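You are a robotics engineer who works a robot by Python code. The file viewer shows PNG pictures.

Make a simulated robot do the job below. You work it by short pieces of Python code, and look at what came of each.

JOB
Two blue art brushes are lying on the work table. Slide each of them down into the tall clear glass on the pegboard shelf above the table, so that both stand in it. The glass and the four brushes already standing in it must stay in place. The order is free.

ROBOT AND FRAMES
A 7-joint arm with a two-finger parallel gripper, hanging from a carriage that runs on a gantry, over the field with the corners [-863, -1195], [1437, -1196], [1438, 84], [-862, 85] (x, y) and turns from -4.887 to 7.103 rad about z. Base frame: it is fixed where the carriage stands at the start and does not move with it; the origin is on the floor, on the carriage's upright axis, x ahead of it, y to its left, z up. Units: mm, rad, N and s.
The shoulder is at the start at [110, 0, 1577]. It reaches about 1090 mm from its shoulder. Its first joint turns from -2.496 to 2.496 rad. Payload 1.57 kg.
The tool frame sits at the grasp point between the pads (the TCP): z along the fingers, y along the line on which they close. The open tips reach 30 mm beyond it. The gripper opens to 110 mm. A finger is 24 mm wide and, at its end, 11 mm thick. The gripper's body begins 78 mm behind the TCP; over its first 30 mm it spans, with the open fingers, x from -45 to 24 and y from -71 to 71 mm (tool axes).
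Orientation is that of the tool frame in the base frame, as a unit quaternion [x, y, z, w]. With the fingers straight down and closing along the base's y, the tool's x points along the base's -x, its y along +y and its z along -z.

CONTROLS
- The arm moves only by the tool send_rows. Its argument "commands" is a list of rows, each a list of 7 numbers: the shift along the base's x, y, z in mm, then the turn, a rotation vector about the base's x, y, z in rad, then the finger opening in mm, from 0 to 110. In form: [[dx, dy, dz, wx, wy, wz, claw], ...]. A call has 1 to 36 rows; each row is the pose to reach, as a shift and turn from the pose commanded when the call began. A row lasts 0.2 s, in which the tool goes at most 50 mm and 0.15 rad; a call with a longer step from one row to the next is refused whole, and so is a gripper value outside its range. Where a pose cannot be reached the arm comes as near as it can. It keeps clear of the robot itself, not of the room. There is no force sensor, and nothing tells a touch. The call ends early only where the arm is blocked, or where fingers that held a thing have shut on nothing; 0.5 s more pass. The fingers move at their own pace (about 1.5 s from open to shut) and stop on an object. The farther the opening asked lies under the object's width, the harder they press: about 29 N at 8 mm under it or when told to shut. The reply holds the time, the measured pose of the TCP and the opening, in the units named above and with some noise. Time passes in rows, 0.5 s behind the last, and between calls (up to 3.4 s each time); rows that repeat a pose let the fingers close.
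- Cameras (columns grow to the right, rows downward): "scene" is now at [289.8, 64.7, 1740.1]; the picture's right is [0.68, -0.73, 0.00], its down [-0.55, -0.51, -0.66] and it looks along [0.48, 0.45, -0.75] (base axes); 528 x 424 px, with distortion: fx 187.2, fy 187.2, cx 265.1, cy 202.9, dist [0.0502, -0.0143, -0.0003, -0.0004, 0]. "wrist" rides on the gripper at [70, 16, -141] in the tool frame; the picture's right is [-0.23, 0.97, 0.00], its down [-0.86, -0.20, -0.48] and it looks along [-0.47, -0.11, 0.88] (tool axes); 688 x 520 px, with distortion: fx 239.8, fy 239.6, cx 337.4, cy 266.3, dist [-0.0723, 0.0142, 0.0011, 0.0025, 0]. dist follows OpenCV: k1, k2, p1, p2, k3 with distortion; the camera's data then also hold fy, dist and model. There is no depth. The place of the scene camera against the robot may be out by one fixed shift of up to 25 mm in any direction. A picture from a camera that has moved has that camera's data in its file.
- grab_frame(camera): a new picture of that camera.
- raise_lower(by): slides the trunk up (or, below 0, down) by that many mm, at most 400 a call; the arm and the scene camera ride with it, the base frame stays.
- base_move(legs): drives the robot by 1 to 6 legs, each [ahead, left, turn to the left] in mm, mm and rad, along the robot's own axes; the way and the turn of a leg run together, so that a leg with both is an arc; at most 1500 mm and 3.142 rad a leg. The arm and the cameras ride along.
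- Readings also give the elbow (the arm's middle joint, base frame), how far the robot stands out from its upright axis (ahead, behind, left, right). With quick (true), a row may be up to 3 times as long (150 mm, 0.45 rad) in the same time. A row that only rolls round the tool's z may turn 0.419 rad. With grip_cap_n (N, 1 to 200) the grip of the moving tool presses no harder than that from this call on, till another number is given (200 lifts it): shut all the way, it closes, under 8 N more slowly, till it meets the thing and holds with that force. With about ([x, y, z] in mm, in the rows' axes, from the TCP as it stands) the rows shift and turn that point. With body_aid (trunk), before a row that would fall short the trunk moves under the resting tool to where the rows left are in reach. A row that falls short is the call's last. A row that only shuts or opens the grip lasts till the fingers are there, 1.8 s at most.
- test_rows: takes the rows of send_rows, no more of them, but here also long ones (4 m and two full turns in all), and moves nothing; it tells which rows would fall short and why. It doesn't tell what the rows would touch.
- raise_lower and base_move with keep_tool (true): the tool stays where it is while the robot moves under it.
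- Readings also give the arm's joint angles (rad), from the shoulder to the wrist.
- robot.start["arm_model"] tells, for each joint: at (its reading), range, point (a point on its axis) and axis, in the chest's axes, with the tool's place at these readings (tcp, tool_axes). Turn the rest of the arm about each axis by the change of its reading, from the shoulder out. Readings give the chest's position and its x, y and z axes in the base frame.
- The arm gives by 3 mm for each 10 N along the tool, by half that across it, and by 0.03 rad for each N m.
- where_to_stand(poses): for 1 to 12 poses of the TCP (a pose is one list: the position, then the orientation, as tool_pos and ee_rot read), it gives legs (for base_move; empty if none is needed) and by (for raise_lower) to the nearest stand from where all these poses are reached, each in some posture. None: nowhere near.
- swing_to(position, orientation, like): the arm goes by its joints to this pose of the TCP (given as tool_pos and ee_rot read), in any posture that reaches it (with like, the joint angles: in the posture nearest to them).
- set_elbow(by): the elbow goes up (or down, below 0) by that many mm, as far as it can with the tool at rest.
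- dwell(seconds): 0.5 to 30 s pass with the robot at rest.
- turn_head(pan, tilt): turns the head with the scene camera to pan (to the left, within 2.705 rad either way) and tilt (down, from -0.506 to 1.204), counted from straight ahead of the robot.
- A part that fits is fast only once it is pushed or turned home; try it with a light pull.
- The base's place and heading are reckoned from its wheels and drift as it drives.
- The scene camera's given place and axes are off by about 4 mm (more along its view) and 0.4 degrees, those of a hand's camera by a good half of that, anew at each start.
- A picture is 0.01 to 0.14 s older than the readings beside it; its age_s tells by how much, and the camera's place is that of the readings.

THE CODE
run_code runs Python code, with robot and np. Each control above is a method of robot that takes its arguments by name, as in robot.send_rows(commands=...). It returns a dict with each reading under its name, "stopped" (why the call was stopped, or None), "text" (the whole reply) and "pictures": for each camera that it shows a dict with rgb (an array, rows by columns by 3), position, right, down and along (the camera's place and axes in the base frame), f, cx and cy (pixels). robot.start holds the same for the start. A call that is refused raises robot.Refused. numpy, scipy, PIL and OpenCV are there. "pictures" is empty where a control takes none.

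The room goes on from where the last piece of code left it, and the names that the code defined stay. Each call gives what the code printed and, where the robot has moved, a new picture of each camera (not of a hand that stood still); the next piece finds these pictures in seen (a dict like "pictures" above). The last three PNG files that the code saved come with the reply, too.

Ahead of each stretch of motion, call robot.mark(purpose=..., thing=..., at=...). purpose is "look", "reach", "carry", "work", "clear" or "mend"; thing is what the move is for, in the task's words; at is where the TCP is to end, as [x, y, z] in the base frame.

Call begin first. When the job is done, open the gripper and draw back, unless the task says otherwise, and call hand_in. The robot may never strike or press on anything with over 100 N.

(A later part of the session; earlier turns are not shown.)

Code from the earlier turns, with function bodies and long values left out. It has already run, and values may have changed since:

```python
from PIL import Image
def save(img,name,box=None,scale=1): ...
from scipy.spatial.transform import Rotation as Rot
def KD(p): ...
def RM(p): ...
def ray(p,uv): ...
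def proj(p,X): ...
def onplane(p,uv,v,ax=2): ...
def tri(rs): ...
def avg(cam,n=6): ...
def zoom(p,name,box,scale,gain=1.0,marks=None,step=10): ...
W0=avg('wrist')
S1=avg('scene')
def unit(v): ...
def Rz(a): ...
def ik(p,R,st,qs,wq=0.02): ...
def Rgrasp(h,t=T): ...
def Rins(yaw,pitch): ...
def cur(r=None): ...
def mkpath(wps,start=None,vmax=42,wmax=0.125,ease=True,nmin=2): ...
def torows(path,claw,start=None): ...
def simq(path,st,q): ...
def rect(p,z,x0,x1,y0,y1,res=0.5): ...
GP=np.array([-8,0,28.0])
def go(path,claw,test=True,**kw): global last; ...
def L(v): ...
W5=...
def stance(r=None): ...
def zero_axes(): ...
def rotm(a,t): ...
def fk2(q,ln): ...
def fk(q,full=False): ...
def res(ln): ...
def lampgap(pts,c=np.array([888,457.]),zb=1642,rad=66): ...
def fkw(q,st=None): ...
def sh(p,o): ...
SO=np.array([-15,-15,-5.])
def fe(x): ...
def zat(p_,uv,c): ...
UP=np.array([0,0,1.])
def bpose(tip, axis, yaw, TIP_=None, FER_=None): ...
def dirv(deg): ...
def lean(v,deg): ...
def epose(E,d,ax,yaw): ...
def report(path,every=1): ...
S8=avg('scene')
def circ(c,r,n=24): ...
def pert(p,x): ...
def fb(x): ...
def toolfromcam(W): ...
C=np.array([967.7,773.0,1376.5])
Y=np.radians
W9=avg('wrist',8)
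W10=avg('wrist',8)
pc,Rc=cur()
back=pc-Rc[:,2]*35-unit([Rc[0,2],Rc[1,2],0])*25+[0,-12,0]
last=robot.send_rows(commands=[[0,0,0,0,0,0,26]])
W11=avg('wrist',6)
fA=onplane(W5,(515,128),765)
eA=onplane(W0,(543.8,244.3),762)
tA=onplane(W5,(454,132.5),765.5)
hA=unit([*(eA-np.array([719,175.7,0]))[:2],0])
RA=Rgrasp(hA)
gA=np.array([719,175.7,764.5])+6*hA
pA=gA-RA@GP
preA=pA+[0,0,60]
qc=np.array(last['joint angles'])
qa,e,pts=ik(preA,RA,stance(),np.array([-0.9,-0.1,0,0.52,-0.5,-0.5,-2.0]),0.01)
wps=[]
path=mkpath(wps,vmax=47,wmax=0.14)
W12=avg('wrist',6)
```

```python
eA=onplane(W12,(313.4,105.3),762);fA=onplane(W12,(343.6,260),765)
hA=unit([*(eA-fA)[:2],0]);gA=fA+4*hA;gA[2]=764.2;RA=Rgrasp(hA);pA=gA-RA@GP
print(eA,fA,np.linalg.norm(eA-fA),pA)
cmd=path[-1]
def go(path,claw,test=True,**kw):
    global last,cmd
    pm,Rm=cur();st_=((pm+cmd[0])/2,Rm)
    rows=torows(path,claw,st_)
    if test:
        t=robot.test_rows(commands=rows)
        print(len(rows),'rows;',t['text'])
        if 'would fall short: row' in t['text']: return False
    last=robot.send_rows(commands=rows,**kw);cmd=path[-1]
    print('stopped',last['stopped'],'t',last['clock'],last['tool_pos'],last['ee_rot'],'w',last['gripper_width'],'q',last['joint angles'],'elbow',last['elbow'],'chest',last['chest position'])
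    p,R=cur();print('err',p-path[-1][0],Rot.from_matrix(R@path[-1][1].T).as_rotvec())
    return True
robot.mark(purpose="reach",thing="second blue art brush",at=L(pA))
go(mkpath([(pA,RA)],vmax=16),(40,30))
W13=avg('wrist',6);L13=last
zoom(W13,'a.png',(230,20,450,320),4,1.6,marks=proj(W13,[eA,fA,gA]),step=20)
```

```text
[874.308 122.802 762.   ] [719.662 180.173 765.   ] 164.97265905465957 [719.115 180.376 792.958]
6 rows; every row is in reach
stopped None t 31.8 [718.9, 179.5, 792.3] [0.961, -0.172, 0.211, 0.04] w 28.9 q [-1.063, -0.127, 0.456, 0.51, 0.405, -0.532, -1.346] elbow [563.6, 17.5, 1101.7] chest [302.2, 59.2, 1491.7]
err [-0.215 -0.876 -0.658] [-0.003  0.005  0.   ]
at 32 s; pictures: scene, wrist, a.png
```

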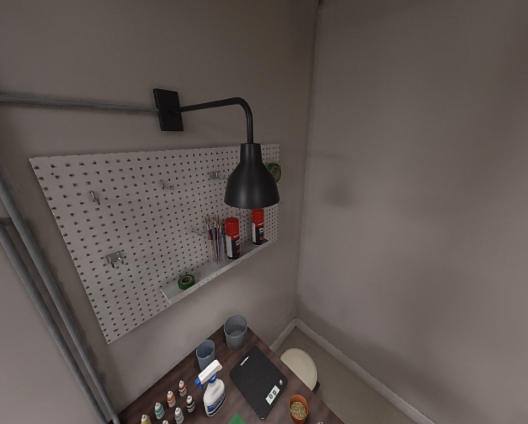

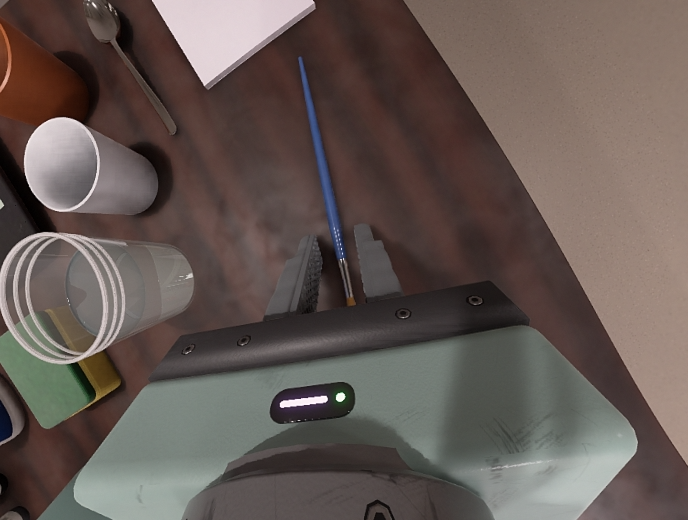

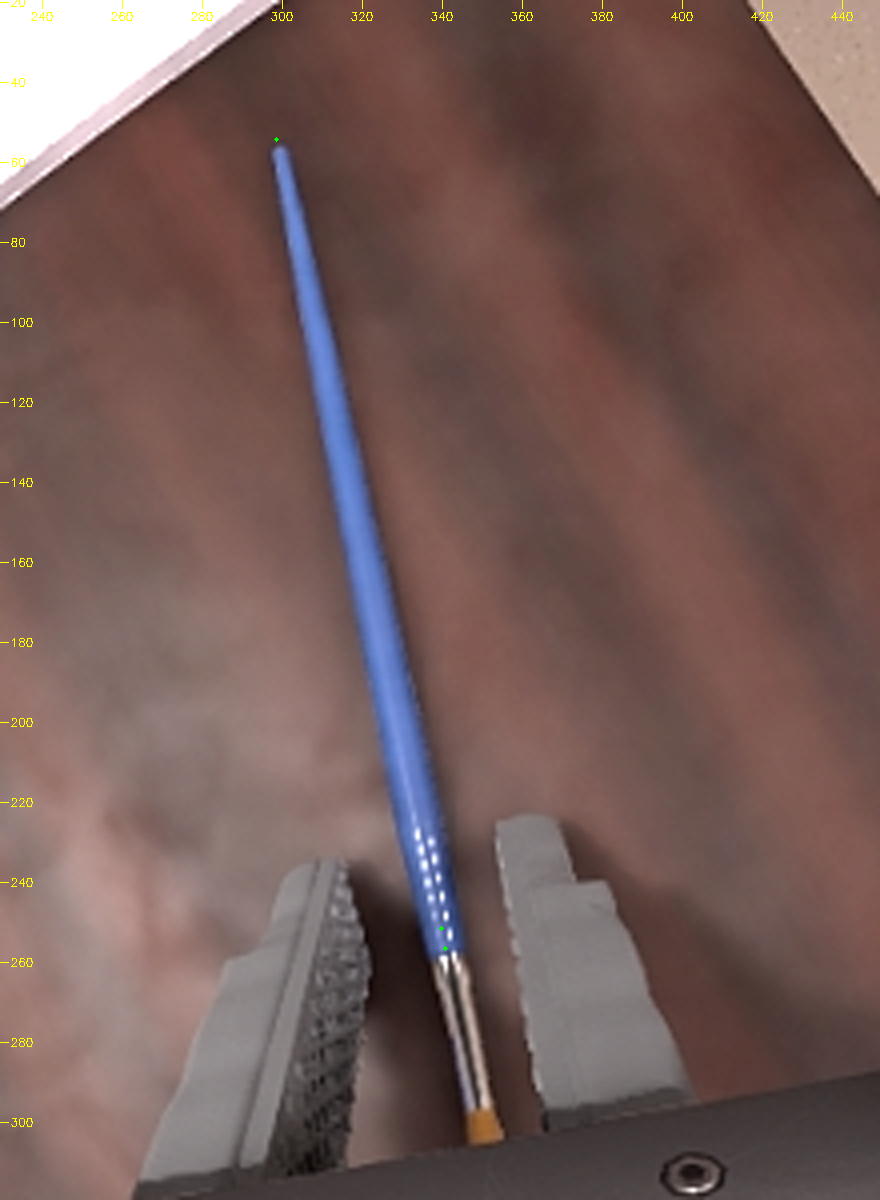

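```python
last=robot.send_rows(commands=[[0,0,0,0,0,0,0]])
print(last['stopped'],last['gripper_width'],last['tool_pos'])
W14=avg('wrist',4);L14=last;S14=avg('scene',8)
zoom(W14,'a.png',(260,40,400,300),4,1.6)
zoom(S14,'b.png',(185,205,250,275),13,1.6)
```

```text
None 6.8 [719.1, 179.5, 792.4]
at 33 s; pictures: scene, wrist, a.png, b.png
```

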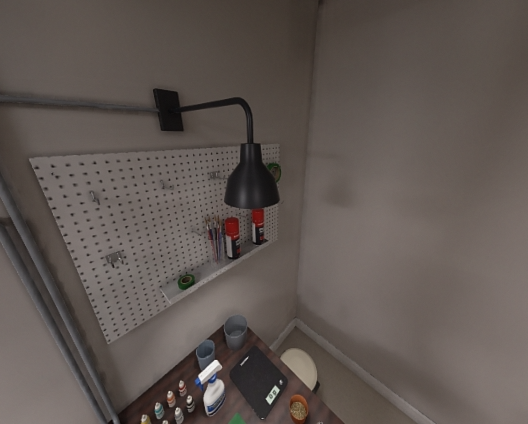

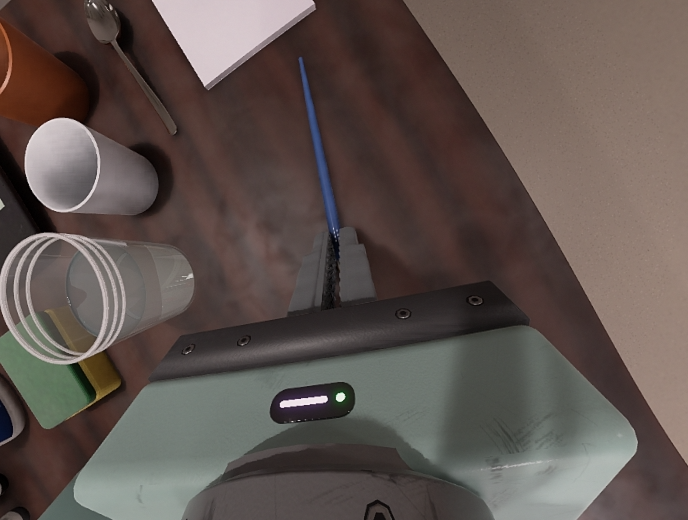

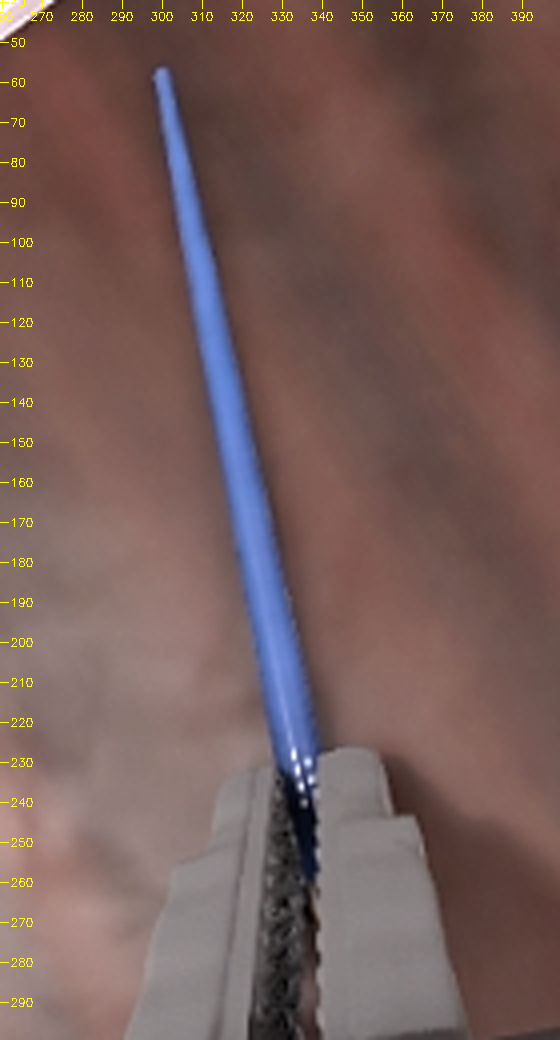

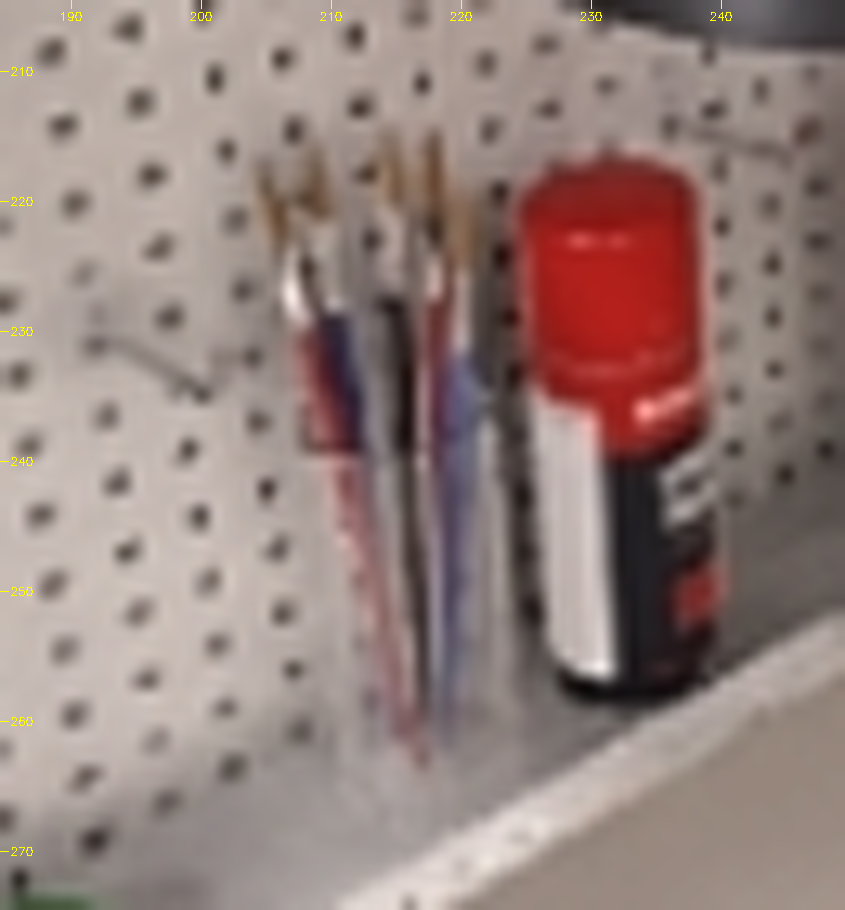

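```python
p4,R4=cur(L14)
TIP=R4.T@(onplane(W14,(299.6,56.3),762)-p4);FER=R4.T@(onplane(W13,(341.8,258.2),765)-p4);FER[1]=0
print(TIP,FER)
b1=tri([ray(W11,(345.5,240.3)),ray(sh(S14,SO),(220.1,231.5))]);print(b1,tri([ray(W11,(355.3,297)),ray(sh(S14,SO),(220,218.3))]),onplane(W11,(318.3,87.5),1239),onplane(W11,(323.5,79),1239))
def intool(W,l_,uv,x):
    p_,R_=cur(l_);o,d=ray(W,uv);o=R_.T@(o-p_);d=R_.T@d;return o+d*(x-o[0])/d[0]
print([intool(W14,L14,uv,11).round(1) for uv in [(353,227),(358,243),(364,244),(370,275),(376,299)]])
B1e=onplane(W11,(318.3,87.5),1239);B1f=b1[0]
def seg(a,b,n=40): return np.linspace(np.array(a,float),np.array(b,float),n)
def brush(e,f): e=np.array(e,float);f=np.array(f,float);return seg(e,e+unit(f-e)*224,80)
OB={'b1':(brush(B1e,B1f),4),'red1':(brush([960,767,1239],[951.7,796.3,1402.8]),4),'hook':(np.r_[seg([897,820,1418],[897,752.5,1419]),seg([897,752.5,1419],[897,752,1442])],2.5),'uphook':(seg([815,820,1612],[815,740,1620]),3)}
def gaps(p,R,w):
    bx=[([-12,-w/2-11,12],[12,w/2+11,30]),([-12,-w/2-17,-78],[12,w/2+17,14]),([-26,-78,-140],[26,78,-78]),([-47,-22,-110],[0,22,-78])]
    out={}
    for k,(P_,r_) in OB.items():
        Q=(P_-p)@R
        out[k]=round(min(np.linalg.norm(np.maximum(np.maximum(np.array(lo)-Q,Q-hi),0),axis=1).min() for lo,hi in bx)-r_,1)
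    return out
for a in (-140,-150,-160,-170):
    for yw in (20,27,34):
        u2=dirv(a);p,R=epose(C+20*u2,132,lean(u2+dirv(-160),4),Y(yw));print(a,yw,gaps(p,R,18),(p+R@TIP).round())
```

```text
[135.874  -0.492  96.304] [-12.393   0.     24.455]
(array([ 974.48 ,  740.798, 1404.833]), [0.7003619826827803, 0.7003619826826315]) (array([ 980.242,  738.547, 1463.88 ]), [1.1566710005452692, 1.156671000545142]) [ 971.998  769.526 1239.   ] [ 960.042  766.684 1239.   ]
[array([11. , 13. , 23.4]), array([11. , 14.3, -6.8]), array([ 11. ,  17.7, -10.1]), array([ 11. ,  17. , -46.1]), array([ 11. ,  17.1, -64.8])]
-140 20 {'b1': np.float64(-0.5), 'red1': np.float64(26.6), 'hook': np.float64(19.1), 'uphook': np.float64(161.1)} [ 960.  765. 1244.]
-140 27 {'b1': np.float64(1.8), 'red1': np.float64(25.0), 'hook': np.float64(15.7), 'uphook': np.float64(154.1)} [ 960.  765. 1244.]
-140 34 {'b1': np.float64(4.3), 'red1': np.float64(22.8), 'hook': np.float64(11.7), 'uphook': np.float64(147.7)} [ 960.  765. 1244.]
-150 20 {'b1': np.float64(2.0), 'red1': np.float64(24.6), 'hook': np.float64(16.0), 'uphook': np.float64(159.3)} [ 959.  767. 1244.]
-150 27 {'b1': np.float64(4.1), 'red1': np.float64(23.3), 'hook': np.float64(12.3), 'uphook': np.float64(152.6)} [ 959.  767. 1244.]
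-150 34 {'b1': np.float64(6.4), 'red1': np.float64(21.5), 'hook': np.float64(8.2), 'uphook': np.float64(146.2)} [ 959.  767. 1244.]
-160 20 {'b1': np.float64(4.1), 'red1': np.float64(22.0), 'hook': np.float64(13.2), 'uphook': np.float64(157.3)} [ 958.  769. 1244.]
-160 27 {'b1': np.float64(6.4), 'red1': np.float64(21.0), 'hook': np.float64(9.3), 'uphook': np.float64(150.5)} [ 958.  769. 1244.]
-160 34 {'b1': np.float64(8.4), 'red1': np.float64(19.6), 'hook': np.float64(4.9), 'uphook': np.float64(144.0)} [ 958.  769. 1244.]
-170 20 {'b1': np.float64(5.5), 'red1': np.float64(19.0), 'hook': np.float64(11.0), 'uphook': np.float64(155.0)} [ 957.  772. 1244.]
-170 27 {'b1': np.float64(8.1), 'red1': np.float64(18.3), 'hook': np.float64(6.7), 'uphook': np.float64(148.2)} [ 957.  772. 1244.]
-170 34 {'b1': np.float64(10.5), 'red1': np.float64(17.2), 'hook': np.float64(2.0), 'uphook': np.float64(142.0)} [ 957.  772. 1244.]
at 33 s; pictures: none, as the robot has not moved
```

```python
YAW=Y(42);fw=np.array([np.sin(YAW),np.cos(YAW),0])
E2=np.array([955,765,1376.5])
stop2=bpose(E2-28*fw+22*UP,lean(-fw,17),YAW)
via=bpose(E2-125*fw-60*UP+[12,-12,0],lean(-fw,10),Y(40))
qc=np.array(last['joint angles']);p0,R0=cur()
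ql,_,_=ik(p0+[0,0,55],R0,stance(),qc,0.01)
qv,e,pts=ik(*via,stance(),np.array([-1.2,0.28,0.45,0.53,0.5,-0.52,0.5]),0.01);print(qv,e)
wps=[(p0+[4,6,55],R0)]
for a,d in [(0.2,(-20,-20,30)),(0.4,(-35,-35,40)),(0.6,(-35,-35,30)),(0.8,(-20,-25,10))]:
    p,R,pts=fkw(ql+(qv-ql)*a);wps.append((p+d,R))
wps+=[via,stop2]
path=mkpath(wps,vmax=46,wmax=0.14)
for (p,R),(q,e,pts) in zip(path,simq(path,stance(),qc)): print(p.round(),'tip',(p+R@TIP).round(),q.round(2),round(e,3),round(lampgap(pts,np.array([880,440.]))),[float(v) for v in gaps(p,R,7).values()], round(np.linalg.norm(seg(p+R@TIP,p+R@FER)[:,None]-OB['hook'][0][None],axis=2).min()))
print(len(path),robot.test_rows(commands=torows(path,0))['text'])
```

```text
[-1.098  0.317  0.402  0.518  0.539 -0.558  0.401] 4.9877892246711956e-05
[720. 180. 811.] tip [873. 124. 780.] [-0.95 -0.12  0.39  0.54  0.29 -0.56 -1.49] 0.0 541 [631.9, 625.1, 698.6, 825.2] 874
[723. 185. 846.] tip [877. 129. 816.] [-0.84 -0.11  0.4   0.57  0.33 -0.6  -1.53] 0.0 541 [610.9, 603.9, 670.6, 793.0] 844
[735. 205. 885.] tip [886. 141. 855.] [-0.75 -0.09  0.42  0.61  0.4  -0.63 -1.48] 0.0 541 [580.1, 573.1, 631.9, 750.5] 799
[751. 232. 912.] tip [898. 159. 882.] [-0.73 -0.07  0.43  0.62  0.43 -0.64 -1.36] 0.0 541 [551.5, 544.5, 597.9, 714.7] 756
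[765. 257. 935.] tip [906. 175. 902.] [-0.73 -0.05  0.43  0.62  0.44 -0.63 -1.25] 0.0 537 [524.5, 516.9, 568.6, 685.2] 718
[777. 280. 959.] tip [912. 191. 922.] [-0.73 -0.03  0.42  0.63  0.45 -0.63 -1.13] 0.0 518 [499.0, 491.5, 537.5, 652.9] 680
[787. 304. 988.] tip [916. 209. 944.] [-0.72 -0.02  0.42  0.64  0.47 -0.64 -1.  ] 0.0 497 [470.3, 463.4, 505.6, 617.5] 639
[ 798.  331. 1021.] tip [920. 232. 968.] [-0.72  0.01  0.43  0.64  0.53 -0.64 -0.86] 0.0 469 [439.2, 432.3, 471.6, 578.9] 592
[ 807.  359. 1055.] tip [924. 259. 992.] [-0.73  0.04  0.45  0.64  0.6  -0.64 -0.72] 0.0 439 [411.1, 404.1, 439.2, 540.8] 544
[ 816.  387. 1090.] tip [ 926.  288. 1014.] [-0.75  0.07  0.46  0.64  0.65 -0.64 -0.58] 0.0 409 [387.3, 380.9, 408.9, 505.2] 496
[ 824.  414. 1124.] tip [ 927.  318. 1035.] [-0.77  0.1   0.47  0.64  0.68 -0.64 -0.45] 0.0 381 [366.0, 363.0, 378.6, 473.3] 450
[ 831.  441. 1157.] tip [ 927.  351. 1056.] [-0.8   0.12  0.47  0.63  0.69 -0.63 -0.33] 0.0 355 [335.1, 328.9, 351.2, 444.5] 405
[ 836.  466. 1191.] tip [ 927.  385. 1077.] [-0.84  0.14  0.46  0.62  0.69 -0.63 -0.22] 0.0 330 [302.0, 295.6, 327.3, 418.1] 360
[ 842.  491. 1226.] tip [ 926.  420. 1101.] [-0.88  0.17  0.46  0.61  0.67 -0.62 -0.13] 0.0 304 [272.0, 266.7, 297.9, 392.0] 316
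[ 847.  515. 1262.] tip [ 925.  457. 1127.] [-0.91  0.19  0.45  0.6   0.65 -0.61 -0.04] 0.0 279 [243.1, 242.4, 267.1, 357.3] 272
[ 850.  537. 1298.] tip [ 922.  494. 1153.] [-0.95  0.21  0.44  0.58  0.63 -0.6   0.05] 0.0 255 [217.2, 223.5, 228.9, 324.0] 233
[ 851.  555. 1331.] tip [ 915.  530. 1180.] [-0.97  0.23  0.44  0.57  0.63 -0.59  0.13] 0.0 232 [195.7, 210.4, 192.5, 293.3] 199
[ 850.  570. 1366.] tip [ 905.  563. 1209.] [-0.99  0.25  0.43  0.56  0.63 -0.58  0.23] 0.0 210 [178.4, 201.6, 162.0, 261.1] 171
[ 849.  585. 1403.] tip [ 895.  596. 1243.] [-1.01  0.27  0.42  0.55  0.64 -0.58  0.32] 0.0 187 [162.9, 194.7, 138.2, 230.0] 150
[ 847.  602. 1444.] tip [ 886.  632. 1284.] [-1.05  0.3   0.41  0.54  0.6  -0.57  0.39] 0.0 162 [145.6, 186.2, 120.4, 198.0] 131
[ 848.  625. 1483.] tip [ 885.  669. 1327.] [-1.12  0.32  0.39  0.51  0.5  -0.55  0.39] 0.0 143 [131.2, 172.1, 107.0, 156.5] 98
[ 861.  653. 1515.] tip [ 904.  703. 1363.] [-1.19  0.35  0.35  0.47  0.35 -0.53  0.28] 0.0 127 [111.4, 148.7, 91.0, 118.0] 59
[ 878.  677. 1537.] tip [ 925.  730. 1387.] [-1.22  0.38  0.31  0.42  0.22 -0.49  0.19] 0.0 118 [97.3, 129.0, 88.8, 86.7] 37
[ 887.  689. 1548.] tip [ 936.  744. 1398.] [-1.23  0.4   0.28  0.4   0.16 -0.47  0.15] 0.0 115 [94.0, 121.3, 92.4, 69.4] 35
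24 every row is in reach
at 33 s; pictures: scene, wrist
```

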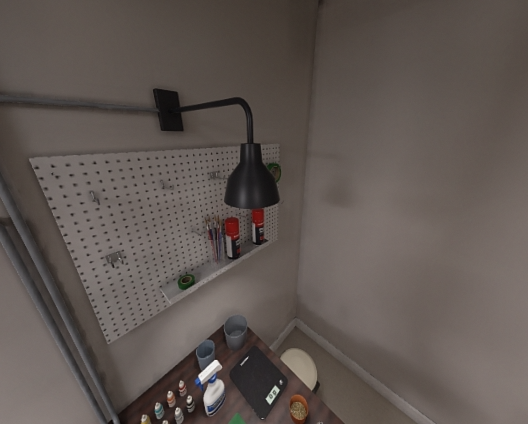

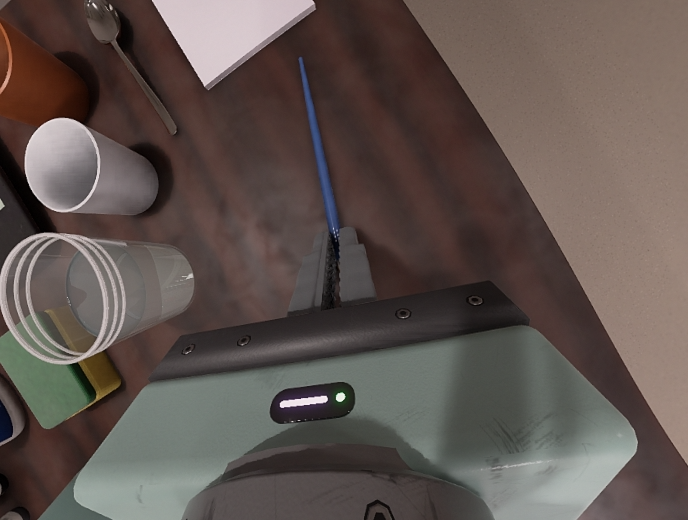

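```python
wps=[(p0+[6,9,55],R0)]
for a,d in [(0.2,(-8,-8,25)),(0.4,(-15,-15,30)),(0.6,(-18,-20,25)),(0.8,(-15,-20,10))]:
    p,R,pts=fkw(ql+(qv-ql)*a);wps.append((p+d,R))
wps+=[via,stop2]
fine=mkpath(wps,vmax=4.6,wmax=0.014,ease=False);n=len(fine)
head=[4,8];tail=[8,7,6,5,4,2];rem=n-sum(head)-sum(tail);k=int(np.ceil(rem/10))
idx=np.round(np.cumsum(head+[rem/k]*k+tail)).astype(int)-1
path=[fine[i] for i in idx]
robot.mark(purpose="carry",thing="second blue art brush",at=L(stop2[0]))
go(path,0)
W15=avg('wrist',8);S15=avg('scene');L15=last
pc,Rc=cur();print('tip',pc+Rc@TIP,'lamp',lampgap(fkw(last['joint angles'])[2],np.array([880,440.])))
zoom(W15,'a.png',(230,0,400,170),6,2.0,marks=proj(W15,circ(C,31,12)+[pc+Rc@TIP]))
```

```text
26 rows; every row is in reach
stopped None t 38.3 [887.5, 690.2, 1547.5] [-0.308, 0.696, 0.265, 0.592] w 6.8 q [-0.925, 0.4, -0.063, 0.414, -0.211, -0.482, 0.019] elbow [641.2, 413.5, 1396.7] chest [301.2, 59.5, 1491.7]
err [ 0.944  1.153 -0.079] [-0.003  0.004 -0.   ]
tip [ 936.654  744.894 1398.071] lamp 116.22949321635747
at 38 s; pictures: scene, wrist, a.png
```

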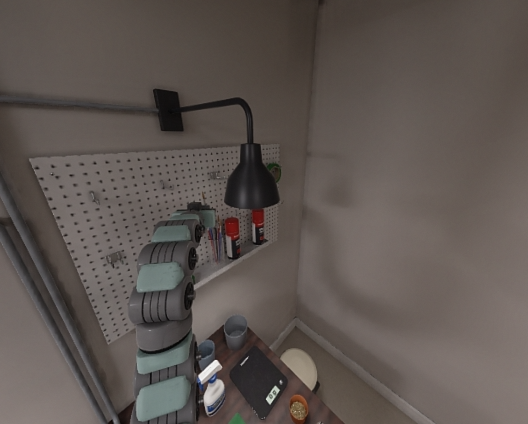

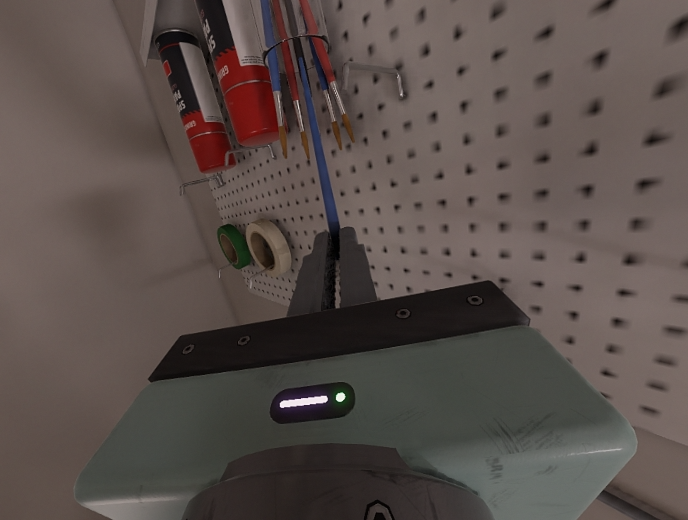

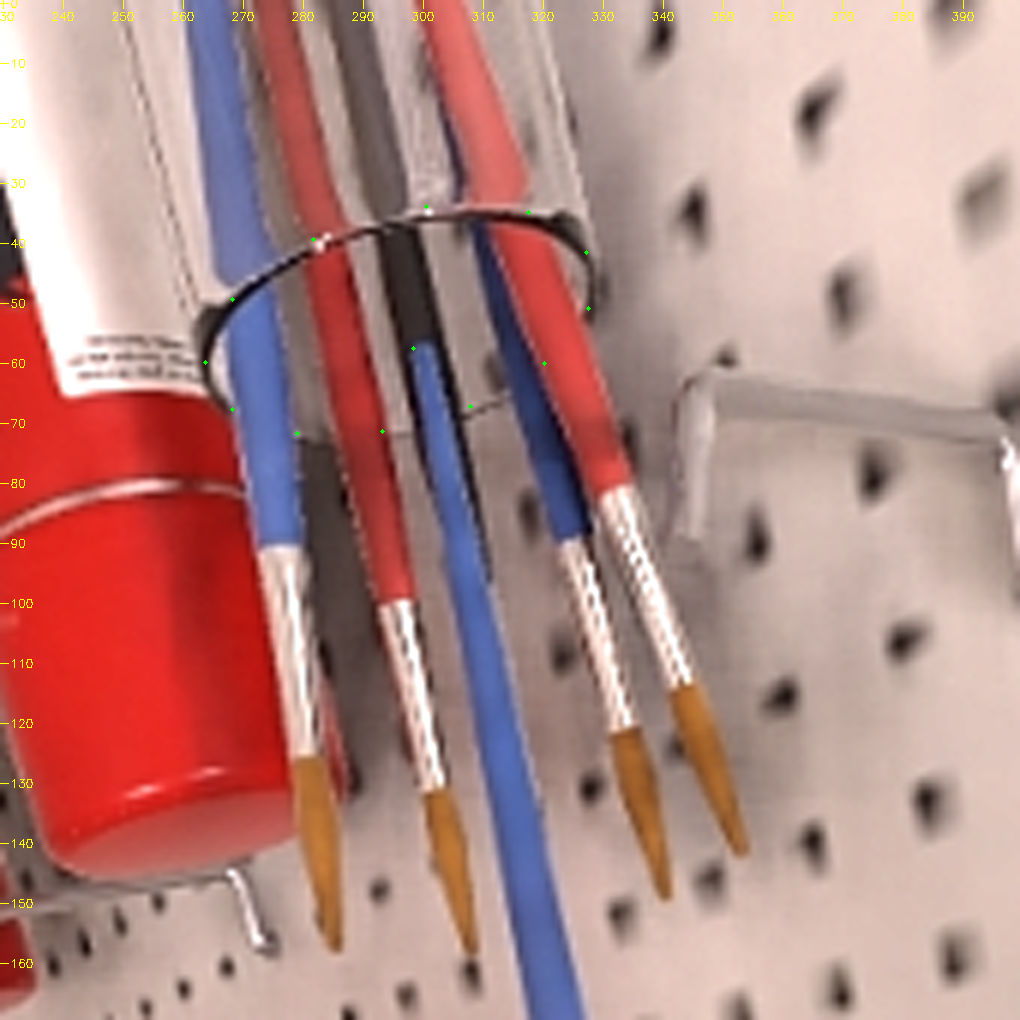

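```python
b1=tri([ray(W11,(345.5,240.3)),ray(W15,(275.8,90.5))]);print('b1',b1,'hook',tri([ray(W15,(346,63.5)),ray(W10,(451,261))]),tri([ray(W9,(395,111)),ray(W11,(426,235))]))
OB['b1']=(brush(B1e,b1[0]),4)
def tpose(tip,cross,yaw): 
    tip=np.array(tip,float);return bpose(tip,unit(np.array([*cross,C[2]])-tip),Y(yaw))
wps=[epose(E2-1*fw,-9,lean(-fw,15),Y(42)),tpose([959.5,768.5,1341],[954,764],39),tpose([959.5,766,1296],[952,763],31),tpose([957.5,761,1243.5],[950.5,762.5],27)]
path=mkpath(wps,vmax=17)
for (p,R),(q,e,pts) in zip(path,simq(path,stance(),last['joint angles'])):
    me=seg(p+R@TIP,p+R@FER,80)
    print(p.round(),'tip',(p+R@TIP).round(),q.round(2),'lamp',round(lampgap(pts,np.array([880,440.]))),[float(v) for v in gaps(p,R,7).values()],[round(np.linalg.norm(me[:,None]-OB[k][0][None],axis=2).min()) for k in ('b1','red1','hook')])
pf,Rf=wps[-1];print('finger corners',[(pf+Rf@[12,y,30]).round(1) for y in (-20,20)],gaps(pf,Rf,18))
```

```text
b1 (array([ 978.748,  746.84 , 1404.757]), [0.3250019794915916, 0.32500197949169235]) hook (array([ 894.752,  747.921, 1421.962]), [0.20845897547876244, 0.2084589754788021]) (array([ 894.866,  749.377, 1420.903]), [1.1559533715164623, 1.1559533715165855])
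[ 892.  695. 1546.] tip [ 940.  749. 1397.] [-0.8   0.41 -0.19  0.39 -0.34 -0.47 -0.01] lamp 114 [93.3, 114.4, 89.3, 62.4] [38, 47, 37]
[ 900.  704. 1543.] tip [ 948.  757. 1392.] [-0.73  0.42 -0.24  0.37 -0.39 -0.45  0.01] lamp 113 [82.3, 102.4, 83.7, 54.1] [32, 37, 41]
[ 909.  714. 1533.] tip [ 954.  764. 1381.] [-0.7   0.42 -0.25  0.35 -0.38 -0.43  0.03] lamp 115 [67.6, 86.4, 74.1, 51.6] [27, 28, 46]
[ 913.  720. 1519.] tip [ 958.  767. 1366.] [-0.69  0.42 -0.25  0.34 -0.37 -0.43  0.02] lamp 120 [53.1, 71.9, 60.4, 60.9] [25, 22, 47]
[ 916.  725. 1504.] tip [ 959.  768. 1349.] [-0.68  0.42 -0.25  0.33 -0.34 -0.43 -0.  ] lamp 124 [40.3, 59.9, 45.2, 73.7] [22, 19, 46]
[ 920.  729. 1489.] tip [ 960.  768. 1332.] [-0.65  0.43 -0.25  0.32 -0.27 -0.43 -0.04] lamp 122 [30.1, 50.3, 31.1, 85.6] [20, 16, 47]
[ 926.  734. 1474.] tip [ 960.  768. 1315.] [-0.61  0.43 -0.24  0.3  -0.18 -0.43 -0.08] lamp 118 [24.7, 40.4, 20.2, 96.1] [17, 13, 48]
[ 930.  736. 1459.] tip [ 960.  766. 1297.] [-0.58  0.44 -0.24  0.29 -0.09 -0.43 -0.12] lamp 115 [21.0, 33.3, 14.5, 107.0] [15, 11, 49]
[ 933.  737. 1443.] tip [ 959.  764. 1280.] [-0.57  0.44 -0.24  0.28 -0.04 -0.43 -0.15] lamp 119 [17.7, 29.2, 15.3, 119.2] [15, 10, 50]
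[ 935.  738. 1427.] tip [ 959.  763. 1264.] [-0.56  0.44 -0.23  0.27 -0.01 -0.42 -0.18] lamp 127 [14.8, 25.5, 16.3, 131.7] [15, 8, 51]
[ 936.  738. 1414.] tip [ 958.  762. 1250.] [-0.55  0.43 -0.23  0.27  0.01 -0.42 -0.19] lamp 135 [13.1, 23.2, 17.3, 141.9] [16, 7, 52]
[ 936.  738. 1407.] tip [ 958.  761. 1244.] [-0.54  0.43 -0.23  0.26  0.02 -0.42 -0.2 ] lamp 138 [12.6, 22.2, 17.7, 147.0] [17, 7, 53]
finger corners [array([ 965.3,  748.5, 1384.6]), array([ 929.7,  766.7, 1382.6])] {'b1': np.float64(8.1), 'red1': np.float64(22.2), 'hook': np.float64(12.2), 'uphook': np.float64(147.0)}
at 38 s; pictures: none, as the robot has not moved
```

```python
robot.mark(purpose="carry",thing="second blue art brush",at=L(pf))
go(mkpath(wps,vmax=15),0)
W16=avg('wrist',8);L16=last
pc,Rc=cur();print('tip',pc+Rc@TIP,gaps(pc,Rc,18))
zoom(W16,'a.png',(230,20,450,310),4,2.0,marks=proj(W16,circ(C,31,12)))
```

```text
13 rows; every row is in reach
stopped None t 41.3 [935.9, 738.6, 1408.2] [-0.45, 0.712, 0.262, 0.471] w 6.8 q [-0.682, 0.424, -0.126, 0.284, 0.108, -0.431, -0.213] elbow [711.9, 387.5, 1385.6] chest [301.2, 59.5, 1491.7]
err [-0.504  0.162  1.047] [ 0.003 -0.004 -0.003]
tip [ 957.671  761.596 1244.696] {'b1': np.float64(8.6), 'red1': np.float64(22.5), 'hook': np.float64(11.6), 'uphook': np.float64(146.5)}
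at 41 s; pictures: scene, wrist, a.png
```

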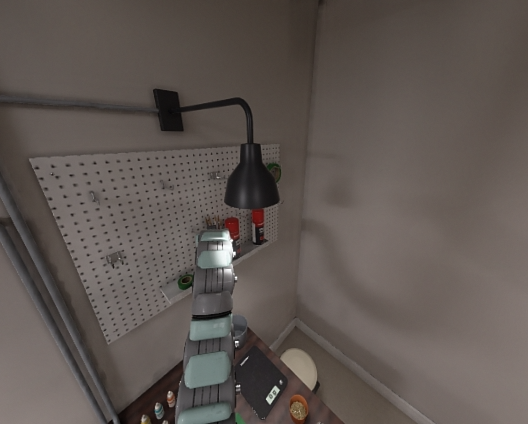

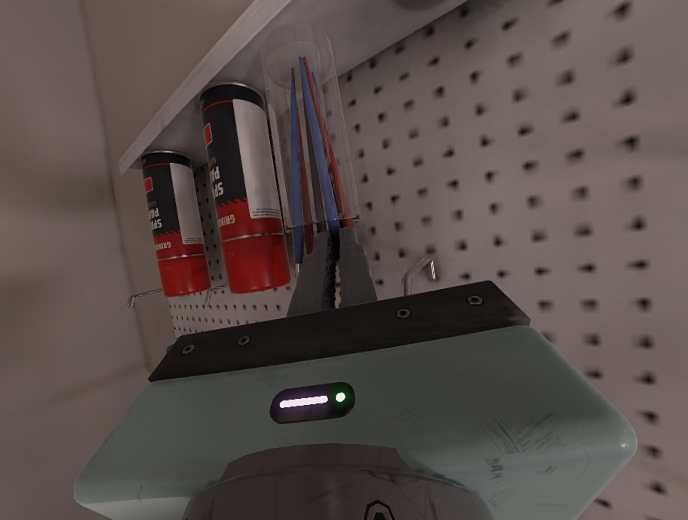

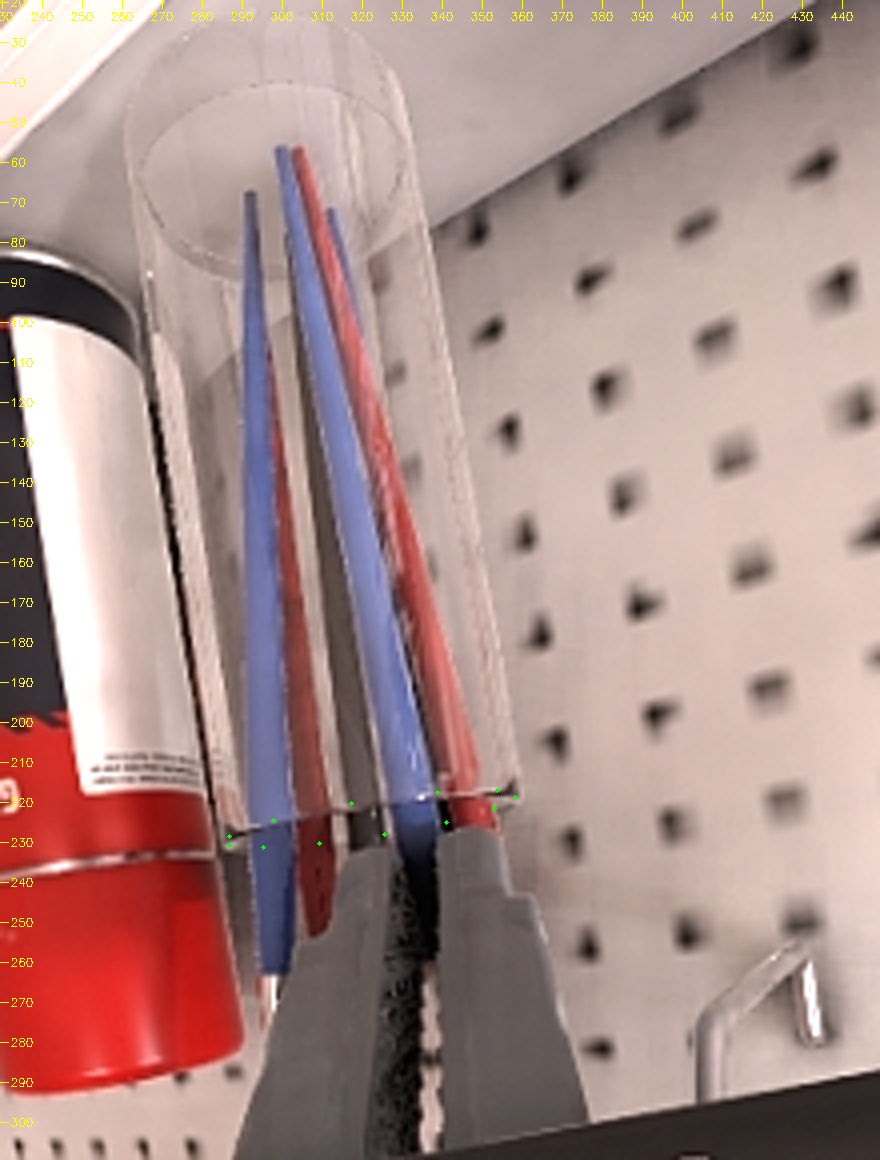

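```python
pc,Rc=cur();fh=unit([Rc[0,2],Rc[1,2],0])
back=pc-150*fh+[0,0,12]
robot.mark(purpose="clear",thing="second blue art brush",at=L(back))
last=robot.send_rows(commands=[[0,0,0,0,0,0,19]])
print(last['gripper_width'],last['stopped'])
ds=[5,14,28,48,74,102,126,142,150]
path=[(pc-d*fh+[0,0,min(12,d*0.3)],Rc) for d in ds]
go(path,[19,19,19,19,19,34,48,62,70])
W17=avg('wrist',8);S17=avg('scene',6)
zoom(W17,'a.png',(240,70,420,300),5,2.0,marks=proj(W17,circ(C,31,12)+[[951.7,796.3,1402.8],[963.6,796.9,1405.7],[992.2,779.5,1404.8],[982,789.4,1406.1]]))
Image.open('a.png').rotate(180).save('a.png')
```

```text
18.9 None
9 rows; every row is in reach
stopped None t 44.2 [863.5, 606.2, 1419.9] [-0.45, 0.71, 0.262, 0.474] w 69.8 q [-0.681, 0.312, -0.133, 0.517, 0.093, -0.634, -0.243] elbow [668.7, 337.3, 1336.2] chest [301.2, 59.6, 1491.7]
err [-0.549 -0.728 -0.3  ] [ 0.004 -0.006  0.   ]
at 44 s; pictures: scene, wrist, a.png
```

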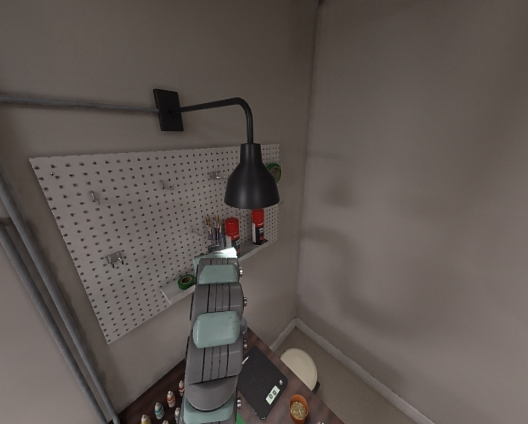

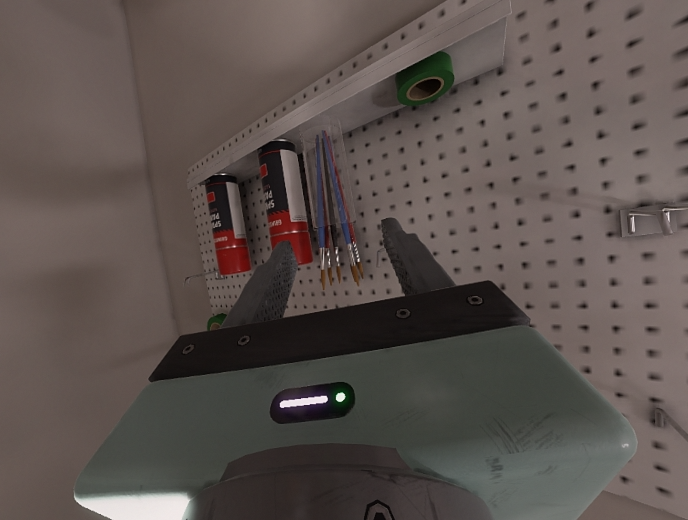

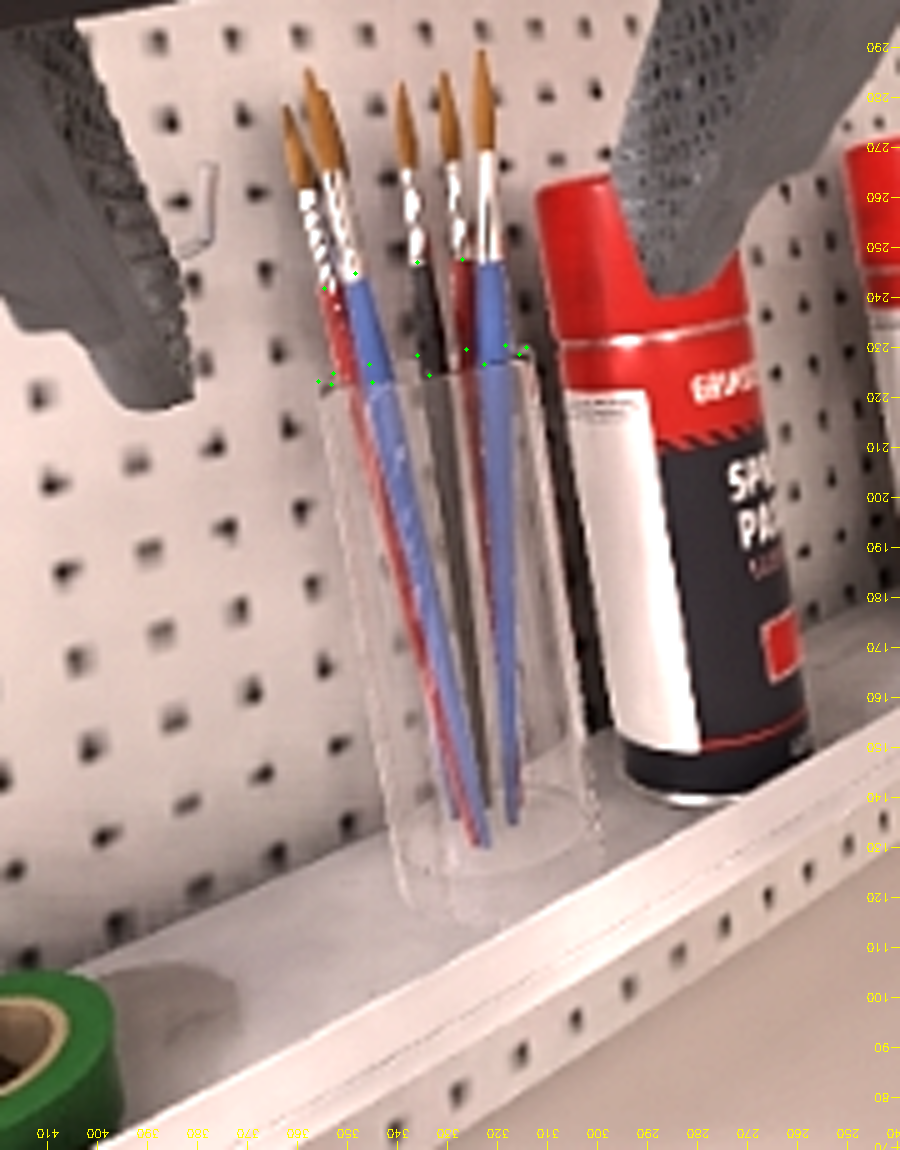

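Request:
hand_in()

```text
Handed in.
```

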